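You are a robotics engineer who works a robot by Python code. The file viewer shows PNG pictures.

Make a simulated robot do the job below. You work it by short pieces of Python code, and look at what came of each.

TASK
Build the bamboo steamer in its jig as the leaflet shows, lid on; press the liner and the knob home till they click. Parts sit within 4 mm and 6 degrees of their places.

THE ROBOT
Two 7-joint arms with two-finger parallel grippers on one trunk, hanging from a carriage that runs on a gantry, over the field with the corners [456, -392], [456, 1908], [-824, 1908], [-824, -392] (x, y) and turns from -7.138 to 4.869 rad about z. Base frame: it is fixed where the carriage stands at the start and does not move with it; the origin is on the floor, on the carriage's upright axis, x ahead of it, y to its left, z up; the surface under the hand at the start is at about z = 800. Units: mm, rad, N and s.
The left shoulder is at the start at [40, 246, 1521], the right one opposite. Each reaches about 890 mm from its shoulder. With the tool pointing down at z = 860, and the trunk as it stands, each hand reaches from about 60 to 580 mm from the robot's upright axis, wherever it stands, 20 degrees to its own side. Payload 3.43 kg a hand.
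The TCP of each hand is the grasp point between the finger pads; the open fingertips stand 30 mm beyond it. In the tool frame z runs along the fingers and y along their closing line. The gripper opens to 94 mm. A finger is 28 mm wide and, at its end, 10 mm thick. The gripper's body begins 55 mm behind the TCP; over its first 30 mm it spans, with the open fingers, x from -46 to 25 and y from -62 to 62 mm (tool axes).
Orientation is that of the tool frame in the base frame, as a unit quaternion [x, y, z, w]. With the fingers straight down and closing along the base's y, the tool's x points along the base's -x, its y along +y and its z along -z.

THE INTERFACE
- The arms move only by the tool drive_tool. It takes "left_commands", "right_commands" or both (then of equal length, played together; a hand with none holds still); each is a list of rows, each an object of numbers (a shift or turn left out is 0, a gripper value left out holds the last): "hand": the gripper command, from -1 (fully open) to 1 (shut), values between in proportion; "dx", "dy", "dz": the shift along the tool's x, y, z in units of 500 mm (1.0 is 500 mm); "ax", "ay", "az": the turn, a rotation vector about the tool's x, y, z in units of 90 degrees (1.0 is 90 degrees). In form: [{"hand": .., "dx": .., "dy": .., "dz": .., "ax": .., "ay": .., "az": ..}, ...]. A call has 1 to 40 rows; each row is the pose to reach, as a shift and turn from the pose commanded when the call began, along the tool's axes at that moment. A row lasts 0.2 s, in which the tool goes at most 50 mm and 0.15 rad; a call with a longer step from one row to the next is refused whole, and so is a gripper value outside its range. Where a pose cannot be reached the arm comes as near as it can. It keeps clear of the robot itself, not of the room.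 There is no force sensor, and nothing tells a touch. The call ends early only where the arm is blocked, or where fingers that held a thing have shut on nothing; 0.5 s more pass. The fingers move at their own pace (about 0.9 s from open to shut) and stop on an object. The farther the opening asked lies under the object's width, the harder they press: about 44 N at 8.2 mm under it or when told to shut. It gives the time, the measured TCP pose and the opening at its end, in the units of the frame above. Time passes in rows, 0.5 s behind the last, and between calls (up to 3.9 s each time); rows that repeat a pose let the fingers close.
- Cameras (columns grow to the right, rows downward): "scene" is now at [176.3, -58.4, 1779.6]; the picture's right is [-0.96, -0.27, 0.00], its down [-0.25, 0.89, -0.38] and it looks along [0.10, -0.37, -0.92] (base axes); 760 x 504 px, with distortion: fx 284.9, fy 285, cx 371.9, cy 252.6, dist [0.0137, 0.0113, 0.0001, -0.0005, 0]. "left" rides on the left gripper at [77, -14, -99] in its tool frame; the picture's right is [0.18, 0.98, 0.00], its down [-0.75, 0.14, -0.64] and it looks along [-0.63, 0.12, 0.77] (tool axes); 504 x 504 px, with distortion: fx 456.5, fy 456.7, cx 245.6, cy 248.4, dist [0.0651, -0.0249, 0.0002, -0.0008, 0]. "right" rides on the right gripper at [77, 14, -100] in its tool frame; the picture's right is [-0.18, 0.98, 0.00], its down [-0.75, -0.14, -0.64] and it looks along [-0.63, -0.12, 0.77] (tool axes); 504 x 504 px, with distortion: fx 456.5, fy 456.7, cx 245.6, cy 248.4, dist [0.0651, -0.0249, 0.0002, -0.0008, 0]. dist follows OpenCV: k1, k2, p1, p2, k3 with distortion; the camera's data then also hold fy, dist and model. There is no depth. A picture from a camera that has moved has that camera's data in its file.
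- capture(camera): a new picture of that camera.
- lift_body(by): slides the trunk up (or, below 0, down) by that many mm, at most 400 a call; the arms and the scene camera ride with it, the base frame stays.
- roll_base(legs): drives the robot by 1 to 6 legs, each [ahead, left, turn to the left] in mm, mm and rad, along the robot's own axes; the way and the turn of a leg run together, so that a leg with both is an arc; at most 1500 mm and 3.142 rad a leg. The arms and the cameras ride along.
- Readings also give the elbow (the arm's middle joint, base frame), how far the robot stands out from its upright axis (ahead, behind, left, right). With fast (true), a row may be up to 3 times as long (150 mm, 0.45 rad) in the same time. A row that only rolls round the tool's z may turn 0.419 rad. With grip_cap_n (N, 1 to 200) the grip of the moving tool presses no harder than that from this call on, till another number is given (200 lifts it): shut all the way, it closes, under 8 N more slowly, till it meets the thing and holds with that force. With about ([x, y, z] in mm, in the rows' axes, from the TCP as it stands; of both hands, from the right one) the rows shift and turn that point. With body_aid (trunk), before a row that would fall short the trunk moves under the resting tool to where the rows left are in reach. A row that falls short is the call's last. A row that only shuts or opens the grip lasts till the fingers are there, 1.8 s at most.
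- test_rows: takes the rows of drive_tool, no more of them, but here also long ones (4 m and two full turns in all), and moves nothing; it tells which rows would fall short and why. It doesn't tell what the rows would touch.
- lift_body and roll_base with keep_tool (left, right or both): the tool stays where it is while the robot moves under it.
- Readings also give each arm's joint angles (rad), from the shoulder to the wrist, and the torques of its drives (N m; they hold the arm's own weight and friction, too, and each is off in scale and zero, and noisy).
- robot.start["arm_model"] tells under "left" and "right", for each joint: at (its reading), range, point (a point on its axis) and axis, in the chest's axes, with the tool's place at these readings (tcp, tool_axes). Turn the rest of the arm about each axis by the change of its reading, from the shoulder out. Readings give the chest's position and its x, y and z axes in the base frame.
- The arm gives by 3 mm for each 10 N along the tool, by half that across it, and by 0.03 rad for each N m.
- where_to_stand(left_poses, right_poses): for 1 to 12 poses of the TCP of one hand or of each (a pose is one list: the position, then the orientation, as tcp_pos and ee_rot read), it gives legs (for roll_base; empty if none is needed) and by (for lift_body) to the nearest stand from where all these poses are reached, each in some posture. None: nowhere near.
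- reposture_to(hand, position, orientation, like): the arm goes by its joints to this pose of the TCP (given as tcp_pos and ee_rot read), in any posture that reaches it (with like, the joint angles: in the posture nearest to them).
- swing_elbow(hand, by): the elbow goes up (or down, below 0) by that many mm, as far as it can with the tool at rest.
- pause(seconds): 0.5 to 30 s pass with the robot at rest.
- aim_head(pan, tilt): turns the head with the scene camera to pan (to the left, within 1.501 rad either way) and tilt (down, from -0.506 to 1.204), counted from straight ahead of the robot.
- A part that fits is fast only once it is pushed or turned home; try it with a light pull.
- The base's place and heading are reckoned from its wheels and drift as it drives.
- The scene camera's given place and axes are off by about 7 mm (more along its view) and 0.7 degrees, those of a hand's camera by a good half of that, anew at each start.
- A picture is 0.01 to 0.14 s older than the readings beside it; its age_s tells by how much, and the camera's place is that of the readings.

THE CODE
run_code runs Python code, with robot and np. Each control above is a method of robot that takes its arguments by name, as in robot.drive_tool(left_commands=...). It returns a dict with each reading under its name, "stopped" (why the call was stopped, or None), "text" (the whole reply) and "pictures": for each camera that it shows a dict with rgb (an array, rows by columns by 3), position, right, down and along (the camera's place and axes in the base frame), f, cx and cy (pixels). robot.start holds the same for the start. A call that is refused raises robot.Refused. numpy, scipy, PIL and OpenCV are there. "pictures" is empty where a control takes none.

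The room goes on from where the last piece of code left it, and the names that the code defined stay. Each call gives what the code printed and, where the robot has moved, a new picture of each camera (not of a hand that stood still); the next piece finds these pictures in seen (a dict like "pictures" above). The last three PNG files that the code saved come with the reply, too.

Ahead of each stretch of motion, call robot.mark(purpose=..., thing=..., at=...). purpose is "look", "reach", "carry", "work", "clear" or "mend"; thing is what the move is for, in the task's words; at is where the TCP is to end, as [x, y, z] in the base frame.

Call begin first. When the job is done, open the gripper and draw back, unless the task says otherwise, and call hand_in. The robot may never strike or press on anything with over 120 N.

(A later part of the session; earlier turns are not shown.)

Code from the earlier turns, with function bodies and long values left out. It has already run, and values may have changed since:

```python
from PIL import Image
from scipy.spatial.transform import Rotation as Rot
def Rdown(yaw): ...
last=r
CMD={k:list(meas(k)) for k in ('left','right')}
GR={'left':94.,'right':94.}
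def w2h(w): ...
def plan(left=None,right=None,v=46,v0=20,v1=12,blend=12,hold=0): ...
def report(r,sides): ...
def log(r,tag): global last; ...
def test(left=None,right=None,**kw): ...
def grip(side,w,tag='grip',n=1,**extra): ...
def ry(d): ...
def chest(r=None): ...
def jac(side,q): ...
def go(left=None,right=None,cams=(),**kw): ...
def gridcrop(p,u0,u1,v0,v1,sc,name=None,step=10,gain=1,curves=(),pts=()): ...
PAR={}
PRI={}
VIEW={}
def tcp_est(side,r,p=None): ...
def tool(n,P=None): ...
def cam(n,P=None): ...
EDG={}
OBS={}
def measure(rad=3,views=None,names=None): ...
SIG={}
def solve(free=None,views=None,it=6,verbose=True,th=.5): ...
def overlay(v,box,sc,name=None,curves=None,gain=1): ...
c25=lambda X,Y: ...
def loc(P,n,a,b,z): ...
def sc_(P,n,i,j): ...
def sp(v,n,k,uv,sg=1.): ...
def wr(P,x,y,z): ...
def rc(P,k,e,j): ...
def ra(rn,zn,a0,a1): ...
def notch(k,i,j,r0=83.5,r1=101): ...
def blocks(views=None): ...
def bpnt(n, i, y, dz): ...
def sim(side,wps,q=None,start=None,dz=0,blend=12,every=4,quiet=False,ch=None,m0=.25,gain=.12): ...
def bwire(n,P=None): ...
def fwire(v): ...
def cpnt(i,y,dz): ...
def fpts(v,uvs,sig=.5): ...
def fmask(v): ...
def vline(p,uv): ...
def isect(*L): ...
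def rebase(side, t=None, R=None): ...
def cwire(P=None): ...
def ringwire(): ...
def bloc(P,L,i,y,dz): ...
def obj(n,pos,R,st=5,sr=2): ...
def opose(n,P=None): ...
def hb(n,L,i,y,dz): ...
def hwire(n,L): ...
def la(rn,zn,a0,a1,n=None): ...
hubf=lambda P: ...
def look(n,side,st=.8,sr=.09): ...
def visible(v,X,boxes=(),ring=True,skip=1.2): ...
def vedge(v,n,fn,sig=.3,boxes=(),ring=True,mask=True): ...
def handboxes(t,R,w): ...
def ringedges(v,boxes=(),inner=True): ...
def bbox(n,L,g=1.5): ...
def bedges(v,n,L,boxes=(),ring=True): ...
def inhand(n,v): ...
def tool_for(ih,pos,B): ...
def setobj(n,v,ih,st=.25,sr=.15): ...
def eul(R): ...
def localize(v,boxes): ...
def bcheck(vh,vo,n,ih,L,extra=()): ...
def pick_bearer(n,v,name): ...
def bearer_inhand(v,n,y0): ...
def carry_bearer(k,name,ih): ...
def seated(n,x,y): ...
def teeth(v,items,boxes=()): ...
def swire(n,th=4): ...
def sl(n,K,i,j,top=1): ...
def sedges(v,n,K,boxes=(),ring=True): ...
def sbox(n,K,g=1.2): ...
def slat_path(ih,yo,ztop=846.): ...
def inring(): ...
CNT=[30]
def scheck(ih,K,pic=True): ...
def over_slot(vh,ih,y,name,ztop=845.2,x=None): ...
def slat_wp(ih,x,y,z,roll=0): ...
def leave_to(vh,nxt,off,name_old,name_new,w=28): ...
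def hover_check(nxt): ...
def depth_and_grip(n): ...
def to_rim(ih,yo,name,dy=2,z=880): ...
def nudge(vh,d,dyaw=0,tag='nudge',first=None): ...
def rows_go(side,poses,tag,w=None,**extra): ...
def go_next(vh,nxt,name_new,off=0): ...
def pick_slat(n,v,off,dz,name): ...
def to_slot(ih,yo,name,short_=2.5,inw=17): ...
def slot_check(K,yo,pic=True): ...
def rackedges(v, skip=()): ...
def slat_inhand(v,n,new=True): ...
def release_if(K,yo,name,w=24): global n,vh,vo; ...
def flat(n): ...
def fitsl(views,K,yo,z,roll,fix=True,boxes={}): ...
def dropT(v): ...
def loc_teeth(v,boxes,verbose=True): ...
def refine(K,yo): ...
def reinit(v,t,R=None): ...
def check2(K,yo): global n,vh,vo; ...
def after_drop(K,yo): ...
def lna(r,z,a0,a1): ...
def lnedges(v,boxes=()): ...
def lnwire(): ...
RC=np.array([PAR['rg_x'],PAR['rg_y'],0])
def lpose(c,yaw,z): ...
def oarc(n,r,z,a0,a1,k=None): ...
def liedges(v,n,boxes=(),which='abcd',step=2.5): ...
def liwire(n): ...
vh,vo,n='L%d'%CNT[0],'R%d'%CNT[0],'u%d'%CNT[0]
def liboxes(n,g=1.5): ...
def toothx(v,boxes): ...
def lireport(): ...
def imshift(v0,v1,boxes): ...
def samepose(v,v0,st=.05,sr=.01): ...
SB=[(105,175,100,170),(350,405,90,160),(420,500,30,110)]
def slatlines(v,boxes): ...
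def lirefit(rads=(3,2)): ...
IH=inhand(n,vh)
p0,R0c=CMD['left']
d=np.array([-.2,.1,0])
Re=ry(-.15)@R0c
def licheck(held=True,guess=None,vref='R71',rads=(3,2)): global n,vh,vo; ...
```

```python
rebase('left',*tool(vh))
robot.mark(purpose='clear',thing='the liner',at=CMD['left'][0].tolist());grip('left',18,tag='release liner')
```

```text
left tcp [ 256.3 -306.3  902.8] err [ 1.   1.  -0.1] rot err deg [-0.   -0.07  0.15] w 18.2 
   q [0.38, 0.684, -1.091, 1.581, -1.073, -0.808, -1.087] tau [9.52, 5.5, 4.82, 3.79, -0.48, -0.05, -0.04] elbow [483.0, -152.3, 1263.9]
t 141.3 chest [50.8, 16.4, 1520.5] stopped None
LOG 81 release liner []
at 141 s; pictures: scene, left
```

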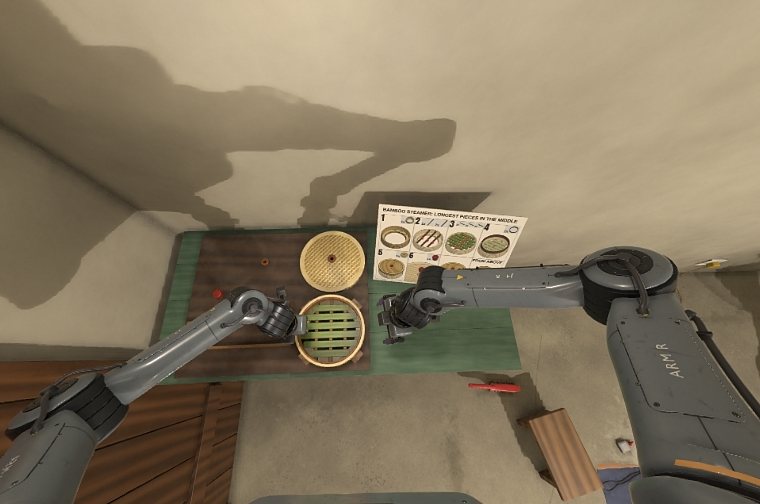

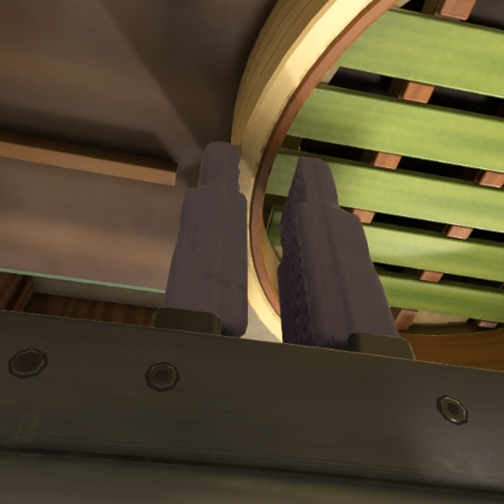

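```python
licheck(False,[RC[0],RC[1],841],rads=(5,3,2))
```

```text
L75 tcp by picture [ 255.29 -306.01  903.09] last [ 255.93 -306.39  902.61]
R75 tcp by picture [ -14.78 -312.51  965.66] last [ -15.41 -312.37  965.18]
ring in right picture moved by [[0.18, -0.1], [-0.14, 0.1], [0.1, -0.2], [0.34, 0.33]]
median abs 0.26 n 284 bad: []
liner offset [ -0.33   0.16 841.64] tilt [-0.08  0.37] normal deg [0.37 0.08] sig [np.float64(0.17), np.float64(0.17), np.float64(0.13), np.float64(0.11), np.float64(0.1)] tool [ 255.47 -307.33  903.3 ] [ 0.76 -0.35  0.23]
in hand [-0.15 98.12 61.08]
at 141 s; pictures: b.png, a.png
```

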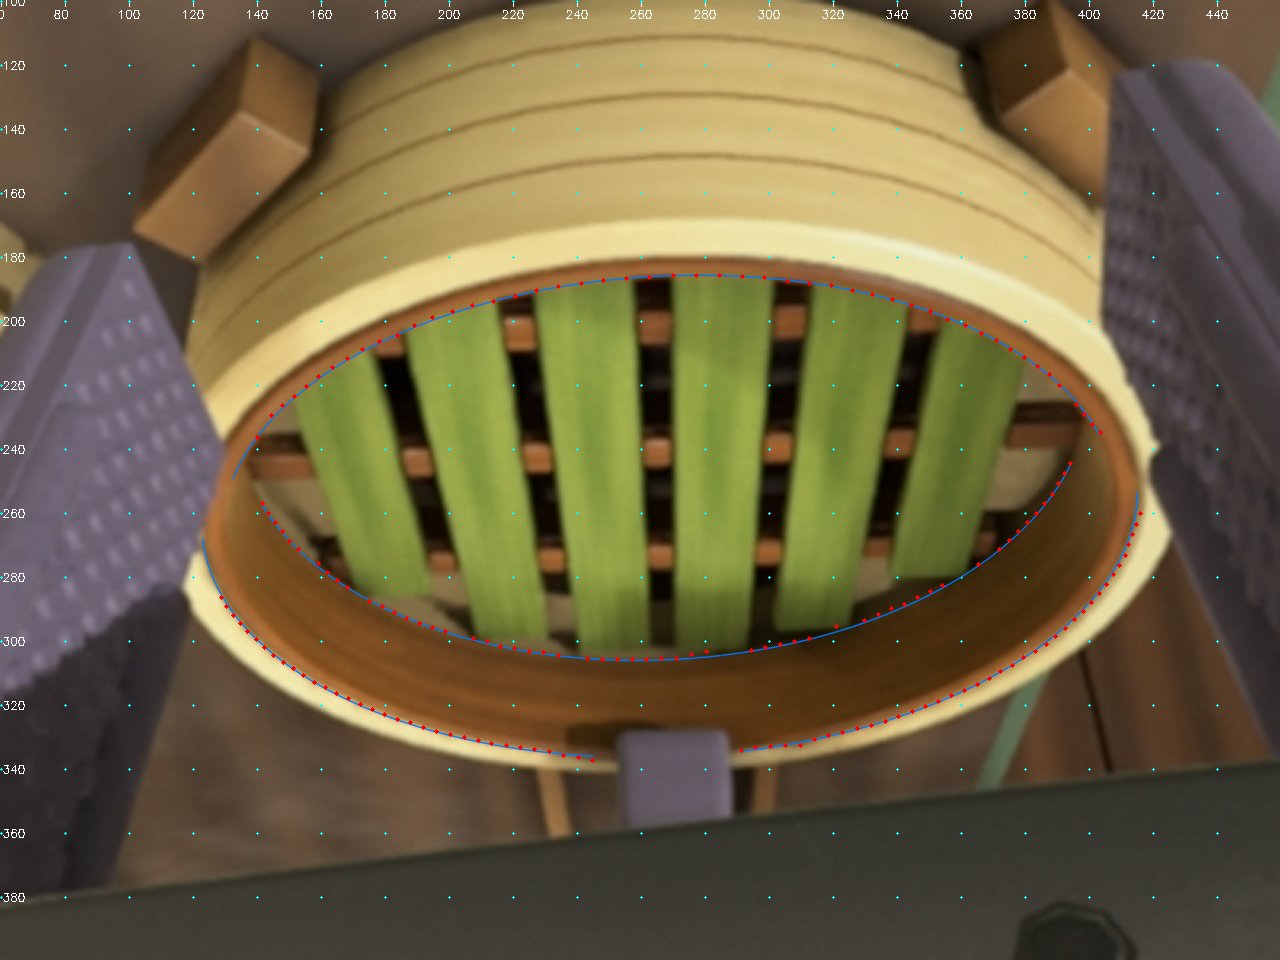

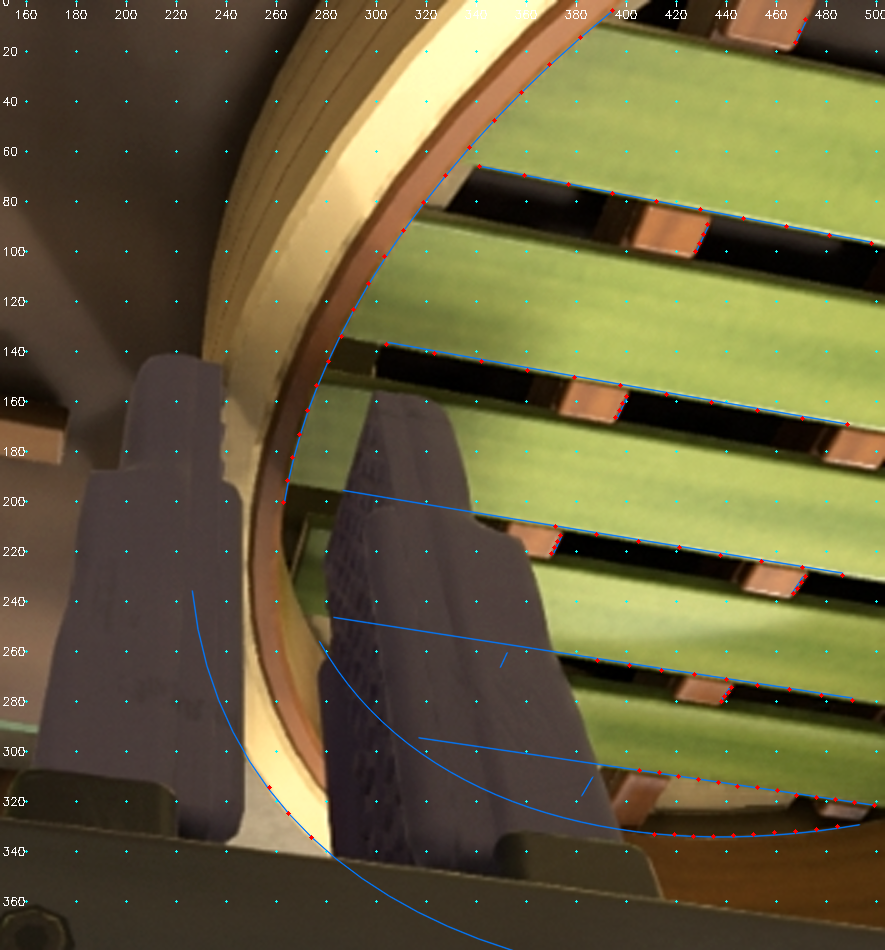

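```python
rebase('left',*tool(vh));rebase('right',*tool(vo));pl=CMD['left'][0];pr=CMD['right'][0]
RP=97.7
PL=np.array([RC[0]+RP+9.1,RC[1],905.5]);PR=np.array([RC[0]-RP-9.1,RC[1],906.5])
WL=[(pl+[.5,0,2.5],),(PL,Rdown(-180))]
WR=[([PR[0]-14,RC[1],938],Rdown(12),22),(PR+[0,0,14],Rdown(0),18),(PR,)]
sim('right',WR,blend=8);rows,_=plan(left=WL,right=WR,blend=8,v0=14,v1=6);print(len(rows['left_commands']));test(left=WL,right=WR,blend=8,v0=14,v1=6)
print(np.array([pl+CMD['left'][1]@[q['dx']*500,q['dy']*500,q['dz']*500] for q in rows['left_commands']]).round(1))
```

```text
[ -15. -312.  965.] [ 1.14  0.46 -2.05  1.73 -0.7  -0.36  0.95] margin 0.52 j3 elbow [-327. -296. 1376.]
[  -7. -311.  961.] [ 1.09  0.43 -1.99  1.71 -0.75 -0.44  1.19] margin 0.57 j3 elbow [-318. -293. 1362.]
[   2. -311.  956.] [ 1.05  0.4  -1.94  1.68 -0.82 -0.5   1.44] margin 0.63 j3 elbow [-306. -290. 1349.]
[  10. -310.  952.] [ 1.    0.35 -1.88  1.64 -0.91 -0.55  1.69] margin 0.56 j5 elbow [-292. -286. 1335.]
[  18. -309.  948.] [ 0.95  0.31 -1.82  1.58 -0.99 -0.6   1.94] margin 0.47 j5 elbow [-277. -282. 1322.]
[  27. -308.  944.] [ 0.91  0.26 -1.76  1.52 -1.08 -0.63  2.18] margin 0.39 j5 elbow [-259. -276. 1309.]
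[  35. -307.  939.] [ 0.86  0.21 -1.7   1.44 -1.16 -0.65  2.4 ] margin 0.31 j5 elbow [-241. -271. 1298.]
[  49. -307.  924.] [ 0.81  0.15 -1.65  1.34 -1.15 -0.68  2.58] margin 0.32 j5 elbow [-223. -261. 1284.]
[  51. -307.  906.] [ 0.79  0.13 -1.66  1.28 -1.1  -0.67  2.56] margin 0.37 j5 elbow [-217. -256. 1278.]
  worst margin 0.29 j5 err 0.0 smin 0.125 [ 0.79  0.13 -1.66  1.28 -1.1  -0.67  2.56] elbow [-217. -256. 1278.]
17
17 rows
every row is in reach
[[ 255.8 -307.3  903.4]
 [ 256.3 -307.3  903.5]
 [ 256.9 -307.3  903.7]
 [ 257.5 -307.2  903.8]
 [ 258.2 -307.2  904. ]
 [ 258.8 -307.2  904.2]
 [ 259.5 -307.2  904.4]
 [ 260.2 -307.1  904.5]
 [ 260.9 -307.1  904.7]
 [ 261.5 -307.1  904.8]
 [ 262.2 -307.   905. ]
 [ 262.9 -307.   905.1]
 [ 263.6 -307.   905.2]
 [ 264.2 -306.9  905.3]
 [ 264.5 -306.9  905.4]
 [ 264.7 -306.9  905.5]
 [ 264.8 -306.9  905.5]]
at 141 s; pictures: scene
```

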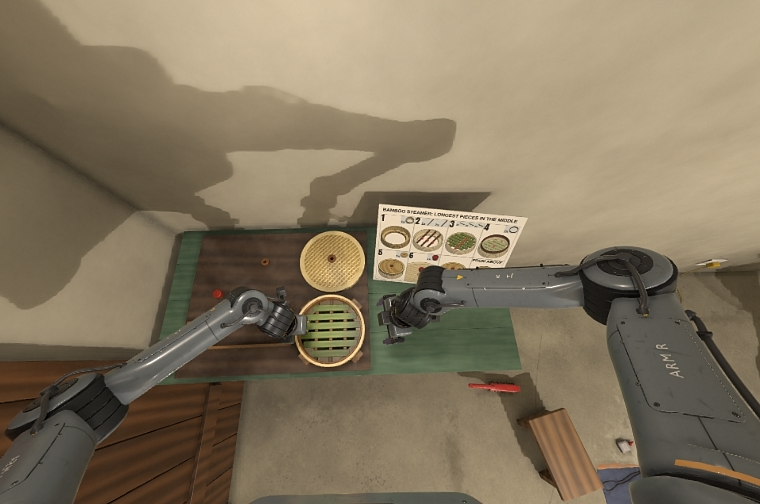

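```python
robot.mark(purpose='reach',thing='the liner',at=PR.tolist())
go(left=WL,right=WR,blend=8,v0=14,v1=6,tag='over liner rim')
```

```text
left tcp [ 266.1 -306.1  905.3] err [ 1.3  0.8 -0.2] rot err deg [ 0.16  0.16 -0.16] w 18.2 
   q [0.374, 0.717, -1.089, 1.604, -1.051, -0.789, -1.114] tau [9.04, 5.84, 5.02, 3.76, -0.37, -0.21, -0.06] elbow [495.5, -143.7, 1272.0]
right tcp [  50.2 -307.2  908.9] err [-1.  -0.3  2.4] rot err deg [ 0.08 -0.08  0.4 ] w 17.9 
   q [0.789, 0.141, -1.663, 1.286, -1.1, -0.67, 2.555] tau [13.47, -4.61, 5.24, 4.87, 0.06, -0.31, 0.29] elbow [-218.4, -257.2, 1276.0]
t 145.2 chest [50.8, 16.4, 1520.5] stopped None
LOG 82 over liner rim []
at 145 s; pictures: scene, right, left
```

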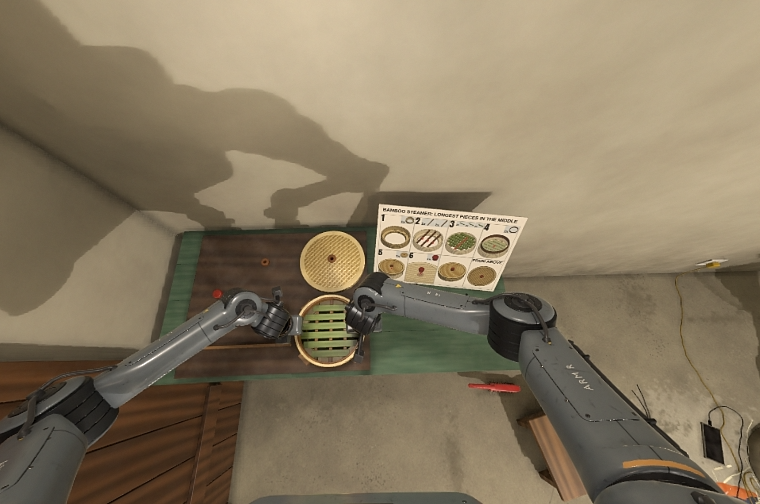

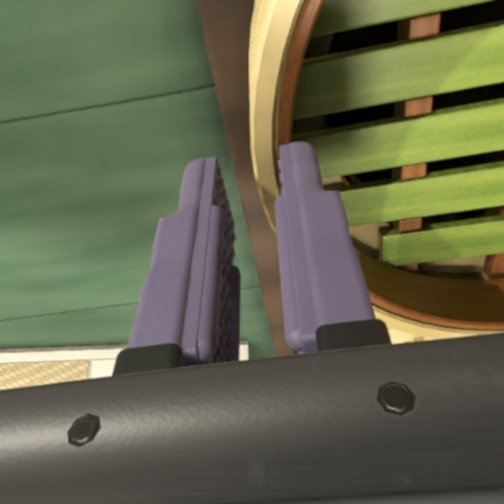

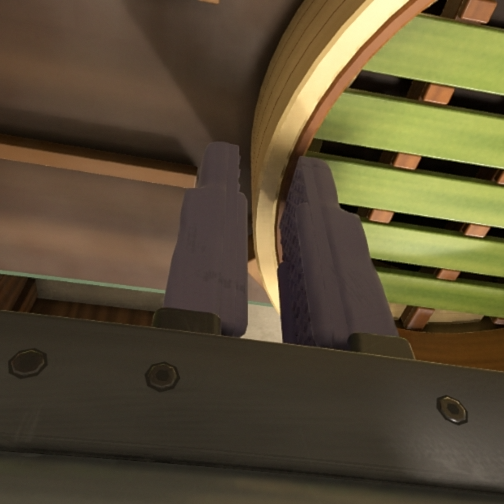

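```python
NL=n
def twoview(guess=None,init=.5,pics=True,rads=(3,2),zs=.3):
    global vh,vo,n
    t_,R_=opose(n) if guess is None else (np.array(guess),np.eye(3))
    CNT[0]+=1;vh,vo,n='L%d'%CNT[0],'R%d'%CNT[0],'u%d'%CNT[0]
    obj(n,t_,R_,.5,.5);PRI[n+'_tz']=(t_[2],zs)
    for v,s_ in ((vh,'left'),(vo,'right')):
        look(v,s_);reinit(v,CMD[s_][0]*init+(VIEW[v]['t']+tcp_est(s_,last)[0])/2*(1-init))
        ringedges(v,liboxes(n,0)+inring());toothx(v,liboxes(n));slatlines(v,liboxes(n))
        for rad in (5,3): measure(rad,[v]);solve(free=[v+'_'],views=[v],verbose=False)
        liedges(v,n,(),'bcd')
    for rad in rads: measure(rad,[vh,vo]);solve(free=[n+'_',vh+'_',vo+'_'],views=[vh,vo],verbose=rad==2,th=1)
    lireport()
    for v,s_,sg,Rn in ((vh,'left',1,Rdown(-180)),(vo,'right',-1,Rdown(0))):
        t,R=tool(v);w=VIEW[v]['w'];e=[t+R@[0,k*w/2,31] for k in (-1,1)];e=min(e,key=lambda q:np.hypot(*(q-RC)[:2]))
        print(s_,'tool',t,eul(R@Rn.T),'pad edge r %.2f y %.2f z %.2f'%(np.hypot(*(e-RC)[:2]),e[1]-RC[1],e[2]),'vs cmd',(t-CMD[s_][0]).round(2))
    if pics: Image.fromarray(overlay(vh,(150,504,0,380),2.5,gain=1.1)).save('a.png');Image.fromarray(overlay(vo,(150,504,0,380),2.5)).save('b.png')
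twoview()
```

```text
L76 tcp by picture [ 266.69 -306.79  905.19] last [ 265.25 -306.37  905.28]
R76 tcp by picture [  52.58 -305.14  909.03] last [  50.12 -307.12  908.68]
median abs 0.32 n 200 bad: [('L76', 'ri#0', 1.5), ('R76', 'u76ib#0', 1.3)]
liner offset [ -0.43   0.18 841.53] tilt [-0.15  0.3 ] normal deg [0.3  0.15] sig [np.float64(0.18), np.float64(0.24), np.float64(0.16), np.float64(0.16), np.float64(0.24)] tool [ 265.45 -307.56  905.85] [ 0.2   0.15 -0.33]
left tool [ 265.45 -307.56  905.85] [ 0.2   0.15 -0.33] pad edge r 98.22 y -0.49 z 874.87 vs cmd [ 0.6  -0.65  0.35]
right tool [  50.21 -306.27  908.83] [ 0.11 -0.09  0.43] pad edge r 98.84 y 0.76 z 877.85 vs cmd [-1.04  0.64  2.33]
at 145 s; pictures: a.png, b.png
```

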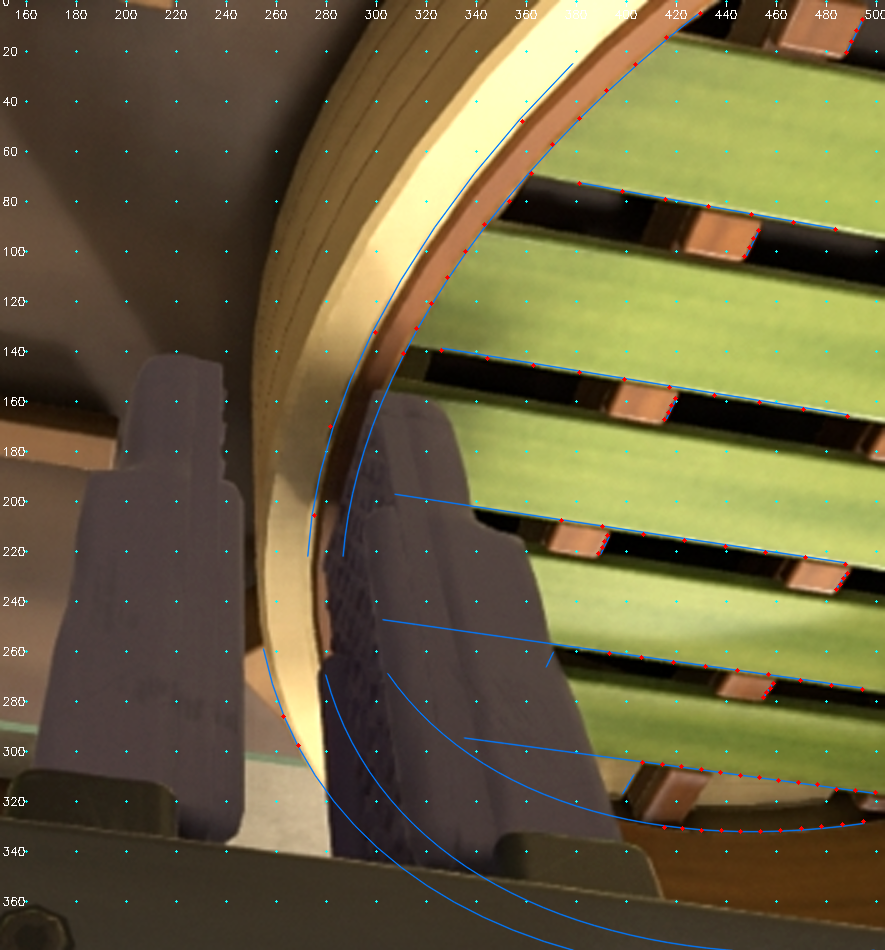

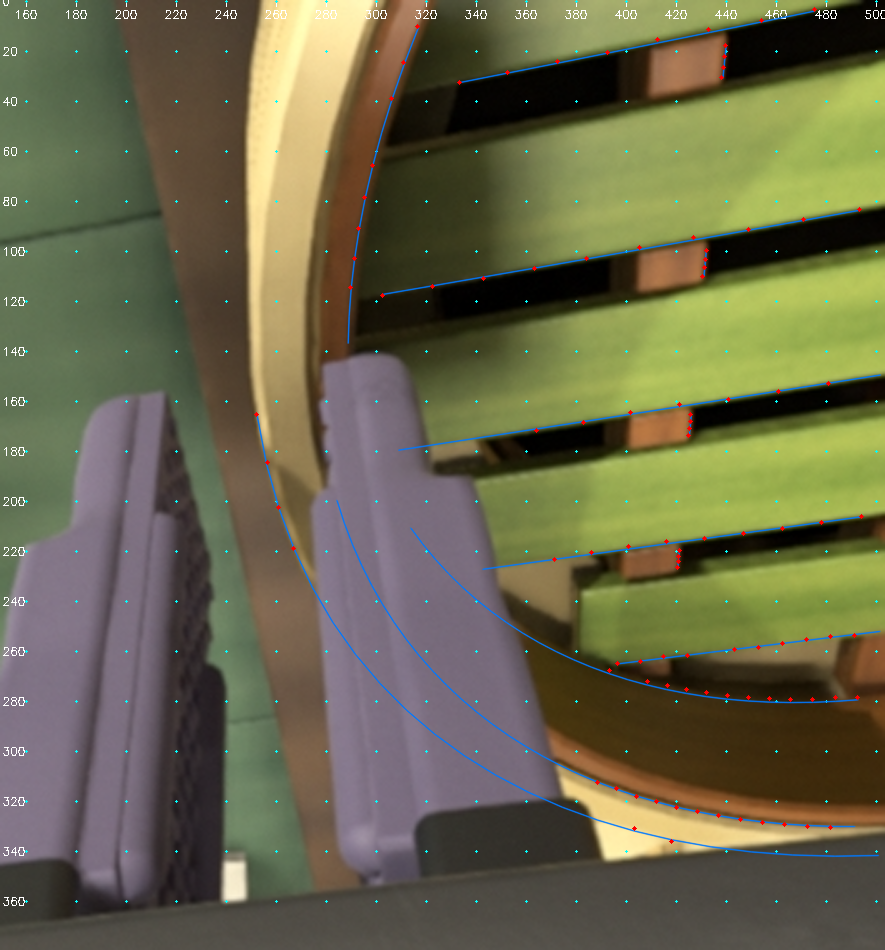

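```python
def rows2(L,R_,tag,wl=None,wr=None,**extra):
    out={}
    for s_,poses,w in (('left',L,wl),('right',R_,wr)):
        p0,R0_=CMD[s_];rows=[]
        for i,(pp,RR) in enumerate(poses):
            d=R0_.T@(np.array(pp)-p0)/500;a=Rot.from_matrix(R0_.T@RR).as_rotvec()/(np.pi/2);rows.append(dict(dx=float(d[0]),dy=float(d[1]),dz=float(d[2]),ax=float(a[0]),ay=float(a[1]),az=float(a[2])))
            if w is not None: rows[-1]['hand']=w2h(w[i] if np.ndim(w) else w)
        out[s_+'_commands']=rows
    r=robot.drive_tool(**out,**extra)
    for s_,poses,w in (('left',L,wl),('right',R_,wr)):
        CMD[s_]=[np.array(poses[-1][0],float),poses[-1][1]]
        if w is not None: GR[s_]=w[-1] if np.ndim(w) else w
    report(r,['left','right']);log(r,tag)
    if r['stopped']: print(r['text'])
    return r
rebase('left',*tool(vh));rebase('right',*tool(vo));pl=CMD['left'][0];pr=CMD['right'][0]
TAU0={s_:np.array(last[[k for k in last if k.startswith(s_) and 'torq' in k][0]]) for s_ in ('left','right')}
xl=pl[0]-.7;xr=pr[0]+.9
robot.mark(purpose='work',thing='the liner',at=[xl,RC[1],898.3])
zl=[903.5,901.5,898.5,895.5,893,891.3];zr=[905,902.8,899.8,896.7,894.2,892.3]
r=rows2([([xl,RC[1],z],Rdown(-180)) for z in zl],[([xr,RC[1],z],Rdown(0)) for z in zr],'press liner')
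```

```text
left tcp [ 266.2 -306.7  900.4] err [1.5 0.2 9.1] rot err deg [-0.    0.49  0.16] w 17.9 
   q [0.37, 0.712, -1.094, 1.587, -1.019, -0.782, -1.134] tau [6.7, 4.2, 3.03, -2.12, 1.64, -0.36, -0.04] elbow [495.9, -148.4, 1270.9]
right tcp [  53.7 -307.2  899.1] err [ 2.6 -0.3  6.8] rot err deg [ 0.24 -0.4   0.08] w 17.2 
   q [0.778, 0.131, -1.667, 1.248, -1.068, -0.66, 2.524] tau [8.16, -3.49, 1.96, -0.52, 1.98, -0.45, 0.2] elbow [-215.9, -252.3, 1278.8]
t 146.6 chest [52.5, 17.0, 1521.2] stopped None
LOG 83 press liner []
at 147 s; pictures: scene, right, left
```

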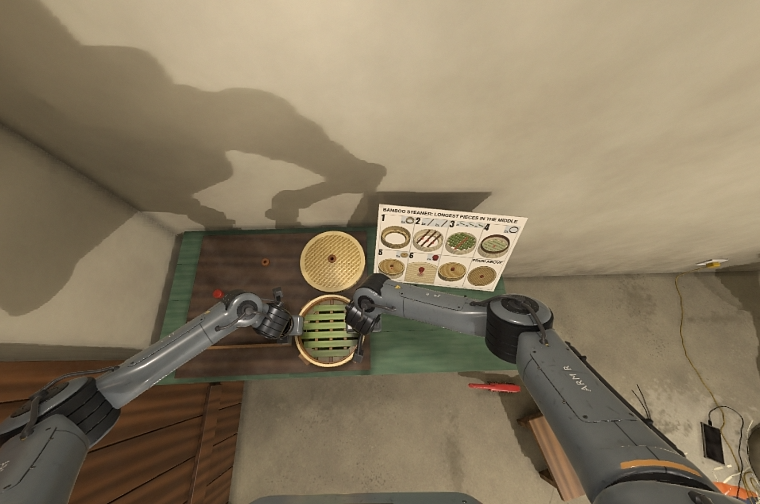

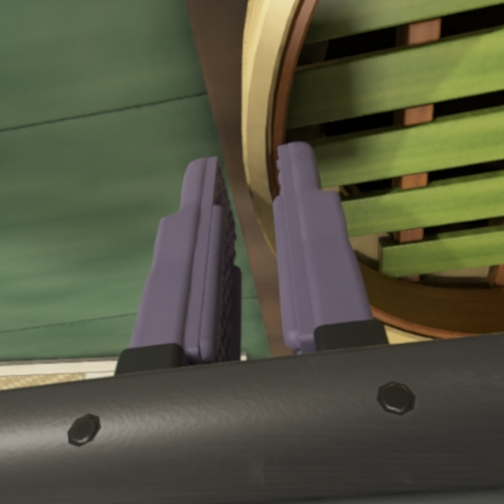

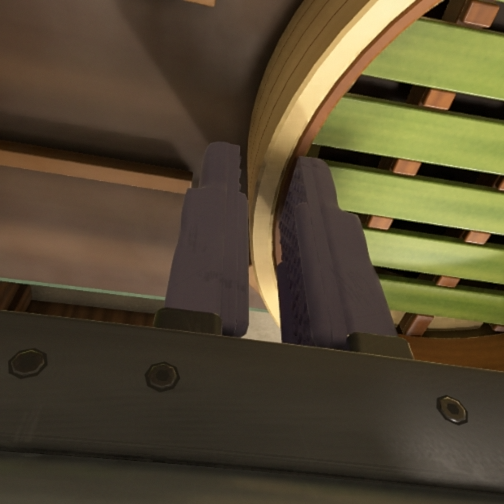

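```python
twoview(guess=[RC[0]-.3,RC[1],839.3],init=0,zs=2,rads=(4,3,2))
def force(s_):
    q=np.array(last[s_+'_joint angles']);J=jac(s_,q);c,Rb=chest();dt=np.array(last[[k for k in last if k.startswith(s_) and 'torq' in k][0]])-TAU0[s_]
    W=np.diag(1/np.array([.8,.8,.5,.5,.15,.15,.1]));return Rb@np.linalg.lstsq(W@J[:3].T,W@dt,rcond=None)[0]
print(force('left'),force('right'))
```

```text
L77 tcp by picture [ 264.63 -305.58  899.67] last [ 265.58 -306.95  900.4 ]
R77 tcp by picture [  53.3  -307.1   901.17] last [  53.44 -307.43  899.49]
median abs 0.34 n 177 bad: [('L77', 'Sy-421#0', 2.5), ('L77', 'Sy-141#0', 2.4), ('L77', 'Sy141#0', 1.8), ('L77', 'Sy421#0', 1.3)]
liner offset [ -0.61   0.17 840.88] tilt [-0.48  0.13] normal deg [0.13 0.48] sig [np.float64(0.2), np.float64(0.24), np.float64(0.25), np.float64(0.16), np.float64(0.24)] tool [ 264.15 -306.2   899.94] [-0.03  0.54  0.03]
left tool [ 264.15 -306.2   899.94] [-0.03  0.54  0.03] pad edge r 96.86 y 0.69 z 869.03 vs cmd [-0.6   0.71  8.64]
right tool [  52.15 -307.17  899.92] [ 0.34 -0.45  0.07] pad edge r 97.05 y -0.07 z 868.99 vs cmd [ 1.04 -0.26  7.62]
[ -3.52  -9.15 -30.68] [  6.8   -5.58 -30.41]
at 147 s; pictures: a.png, b.png
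```

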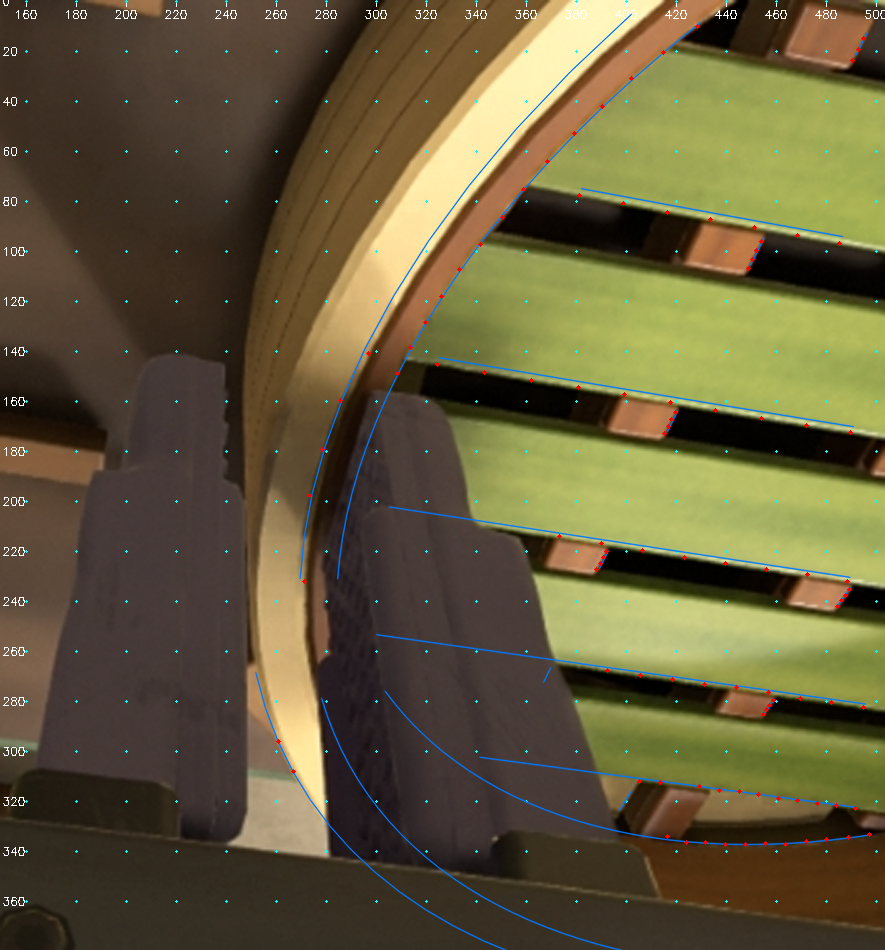

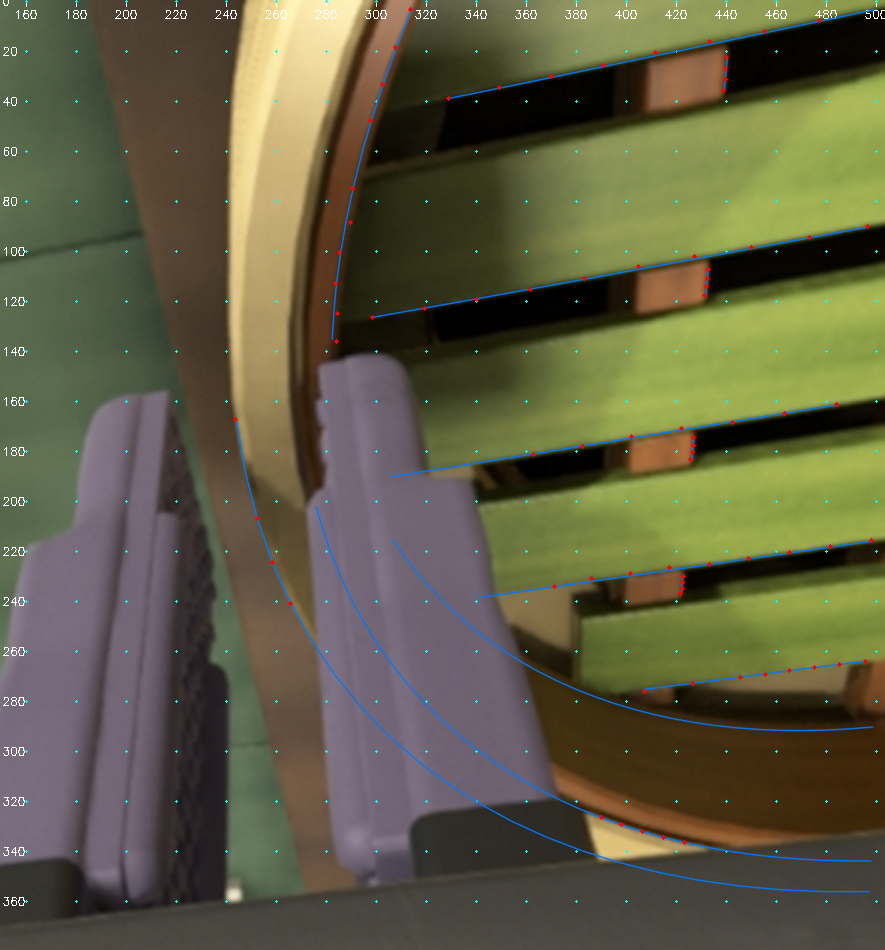

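```python
PAR[vh+'_ty']-=1.2
for k in [k for k in EDG if k[0] in (vh,vo) and k[1].startswith('ri#')]: EDG.pop(k);OBS.pop(k,None)
for a in 'xyz': PRI[vh+'_r'+a]=(0,.2);PRI[vo+'_r'+a]=(0,.2)
for rad in (3,2): measure(rad,[vh,vo]);solve(free=[n+'_',vh+'_',vo+'_'],views=[vh,vo],verbose=rad==2,th=.8)
lireport();print(tool(vo)[0])
Image.fromarray(np.vstack([np.hstack([gridcrop(cam(v),350,504,230,360,5,step=50,gain=1.6) for v in ('R76',vo)]),np.hstack([gridcrop(cam(v),350,504,270,380,5,step=50,gain=1.6) for v in ('L76',vh)])])).save('a.png')
Image.fromarray(np.vstack([np.hstack([gridcrop(cam(v),230,340,0,110,6,step=50,gain=1.3) for v in ('R76',vo)]),np.hstack([gridcrop(cam(v),300,410,0,110,6,step=50,gain=1.2) for v in ('L76',vh)])])).save('b.png')
```

```text
median abs 0.23 n 155 bad: [('L77', 'Sy141#0', 1.9), ('L77', 'Sy421#0', 1.5)]
liner offset [ -0.51   0.1  841.  ] tilt [-0.49 -0.04] normal deg [-0.04  0.49] sig [np.float64(0.21), np.float64(0.25), np.float64(0.29), np.float64(0.18), np.float64(0.27)] tool [ 264.06 -305.97  899.95] [-0.08  0.49  0.05]
[  52.23 -307.12  900.14]
at 147 s; pictures: a.png, b.png
```

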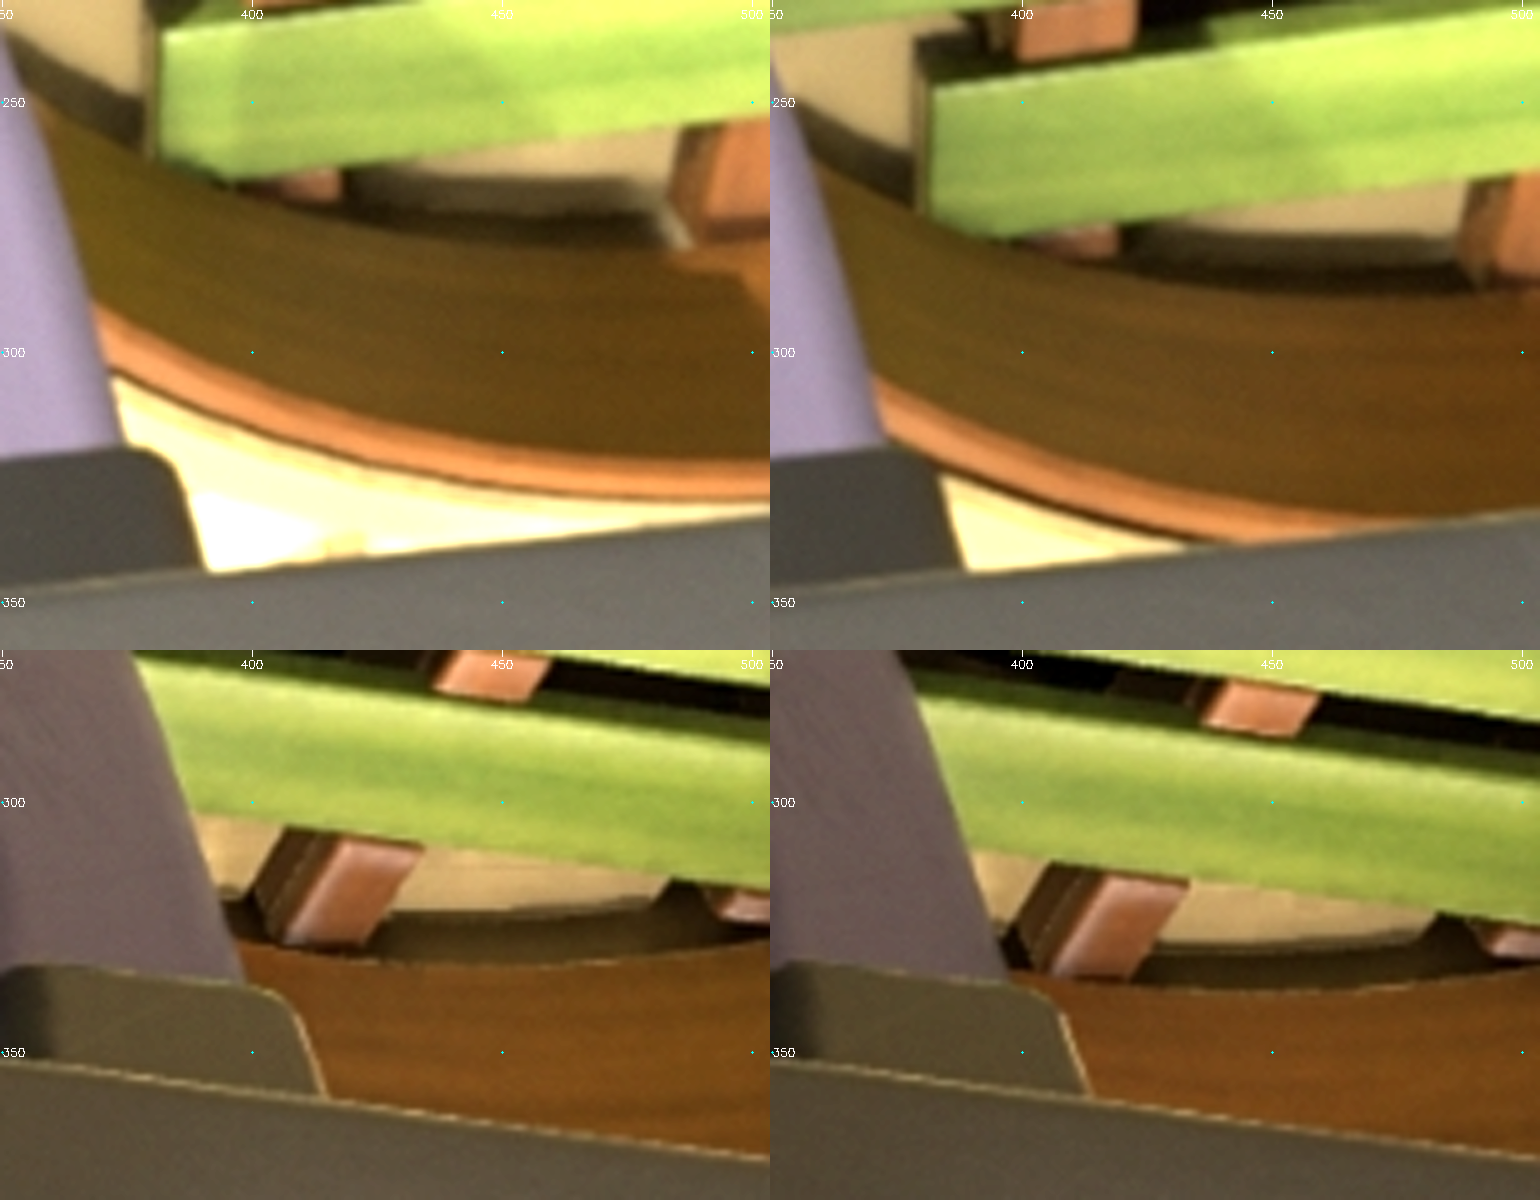

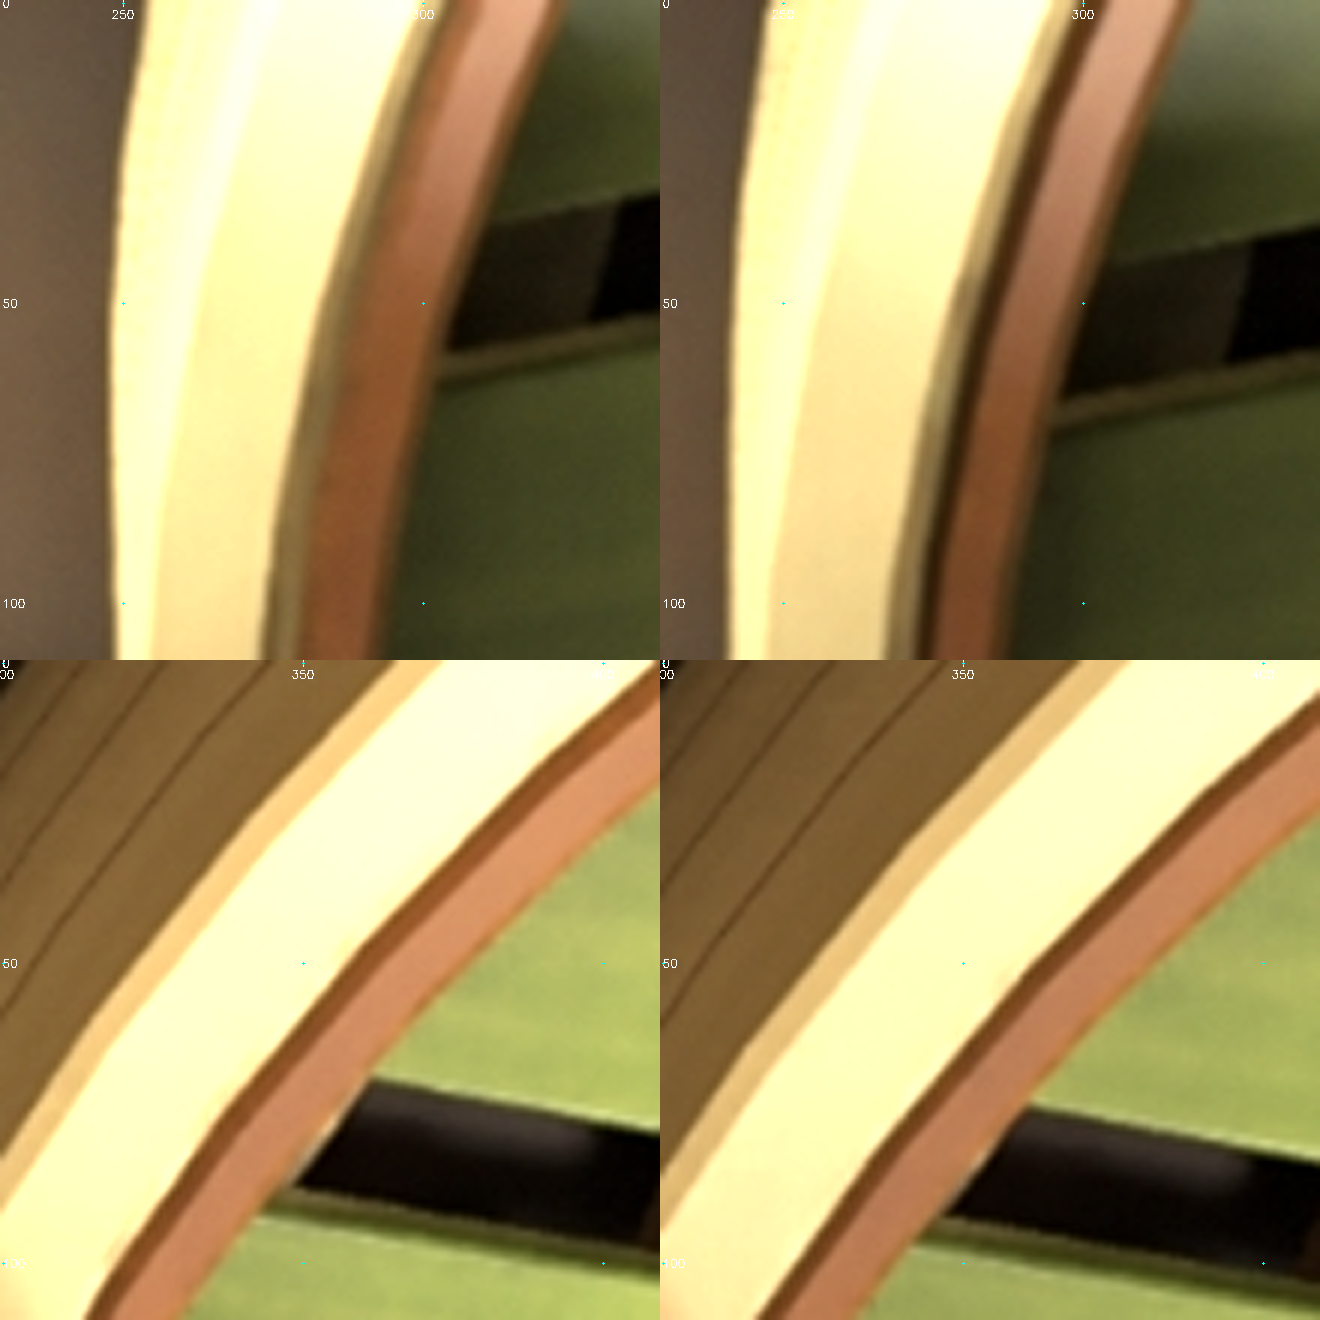

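```python
def resid(v):
    for vv,nm,f,sg,hub in blocks([v]):
        e=f(PAR,cam(v));print(nm,len(e),np.round(np.median(e),1),end='; ')
    print()
def drop(v,pre):
    for k in [k for k in EDG if k[0]==v and k[1].startswith(pre)]: EDG.pop(k);OBS.pop(k,None)
for v in (vh,vo):
    resid(v);drop(v,n)
    for a in 'xyz': PRI[v+'_t'+a]=(0,2)
    for rad in (4,3,2): measure(rad,[v]);solve(free=[v+'_'],views=[v],verbose=False)
    print(v,tool(v)[0],eul(tool(v)[1]@VIEW[v]['R'].T),[round(SIG[v+'_t'+a],2) for a in 'xyz']);resid(v)
    liedges(v,n,(),'bcd')
for rad in (4,3,2): measure(rad,[vh,vo],[n]);solve(free=[n+'_'],views=[vh,vo],verbose=rad==2,th=.8)
lireport();resid(vh);resid(vo)
Image.fromarray(overlay(vh,(230,504,0,380),3,gain=1.2)).save('a.png');Image.fromarray(overlay(vo,(230,504,0,380),3,gain=1.2)).save('b.png')
```

```text
ro#0 2 0.1; FxM1#0 4 0.4; FxM2#0 4 0.1; FxC-2#0 3 0.0; FxC-1#0 4 -0.1; FxC0#0 4 -0.2; FxC1#0 4 -0.3; Sy141#0 6 2.0; Sy421#0 9 1.5; Sy701#0 12 0.5; u77it#0 14 -0.1; u77ib#0 11 0.1; 
L77 [ 264.52 -307.41  900.83] [-0.1  -0.13 -0.08] [np.float64(0.2), np.float64(0.34), np.float64(0.4)]
ro#0 2 0.1; FxM1#0 4 0.5; FxM2#0 4 0.2; FxC-2#0 3 0.1; FxC-1#0 4 -0.1; FxC0#0 4 -0.4; FxC1#0 4 -0.6; Sy141#0 8 0.5; Sy421#0 9 0.5; Sy701#0 11 -0.2; Sy-421#0 7 0.0; Sy-141#0 10 0.7; 
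ro#0 4 -0.1; FxA-2#0 4 -0.3; FxA-1#0 4 -0.0; FxA0#0 4 -0.1; FxA1#0 4 -0.0; Sy-70-1#0 9 -0.2; Sy-42-1#0 9 0.0; Sy-14-1#0 7 -0.3; Sy14-1#0 10 0.1; Sy42-1#0 9 0.3; u77it#0 9 -0.0; u77ot#0 5 -0.0; 
R77 [  52.12 -307.15  899.93] [ 0.06  0.03 -0.08] [np.float64(0.16), np.float64(0.31), np.float64(0.4)]
ro#0 3 -0.1; FxA-2#0 4 -0.2; FxA-1#0 4 0.0; FxA0#0 4 -0.0; FxA1#0 4 0.0; Sy-70-1#0 9 -0.2; Sy-42-1#0 9 -0.1; Sy-14-1#0 7 -0.4; Sy14-1#0 10 -0.0; Sy42-1#0 9 0.2; 
median abs 0.25 n 169 bad: []
liner offset [ -0.91  -0.13 840.29] tilt [-0.39  0.48] normal deg [0.48 0.39] sig [np.float64(0.14), np.float64(0.21), np.float64(0.13), np.float64(0.15), np.float64(0.18)] tool [ 264.52 -307.41  900.83] [-0.08  0.46 -0.03]
ro#0 2 0.1; FxM1#0 4 0.5; FxM2#0 4 0.2; FxC-2#0 3 0.1; FxC-1#0 4 -0.1; FxC0#0 4 -0.4; FxC1#0 4 -0.6; Sy141#0 8 0.5; Sy421#0 9 0.5; Sy701#0 11 -0.2; Sy-421#0 7 0.0; Sy-141#0 10 0.7; u77it#0 14 -0.2; u77ib#0 11 -0.1; 
ro#0 3 -0.1; FxA-2#0 4 -0.2; FxA-1#0 4 0.0; FxA0#0 4 -0.0; FxA1#0 4 0.0; Sy-70-1#0 9 -0.2; Sy-42-1#0 9 -0.1; Sy-14-1#0 7 -0.4; Sy14-1#0 10 -0.0; Sy42-1#0 9 0.2; u77it#0 7 -0.2; u77ot#0 4 -0.1;
at 147 s; pictures: a.png, b.png
```

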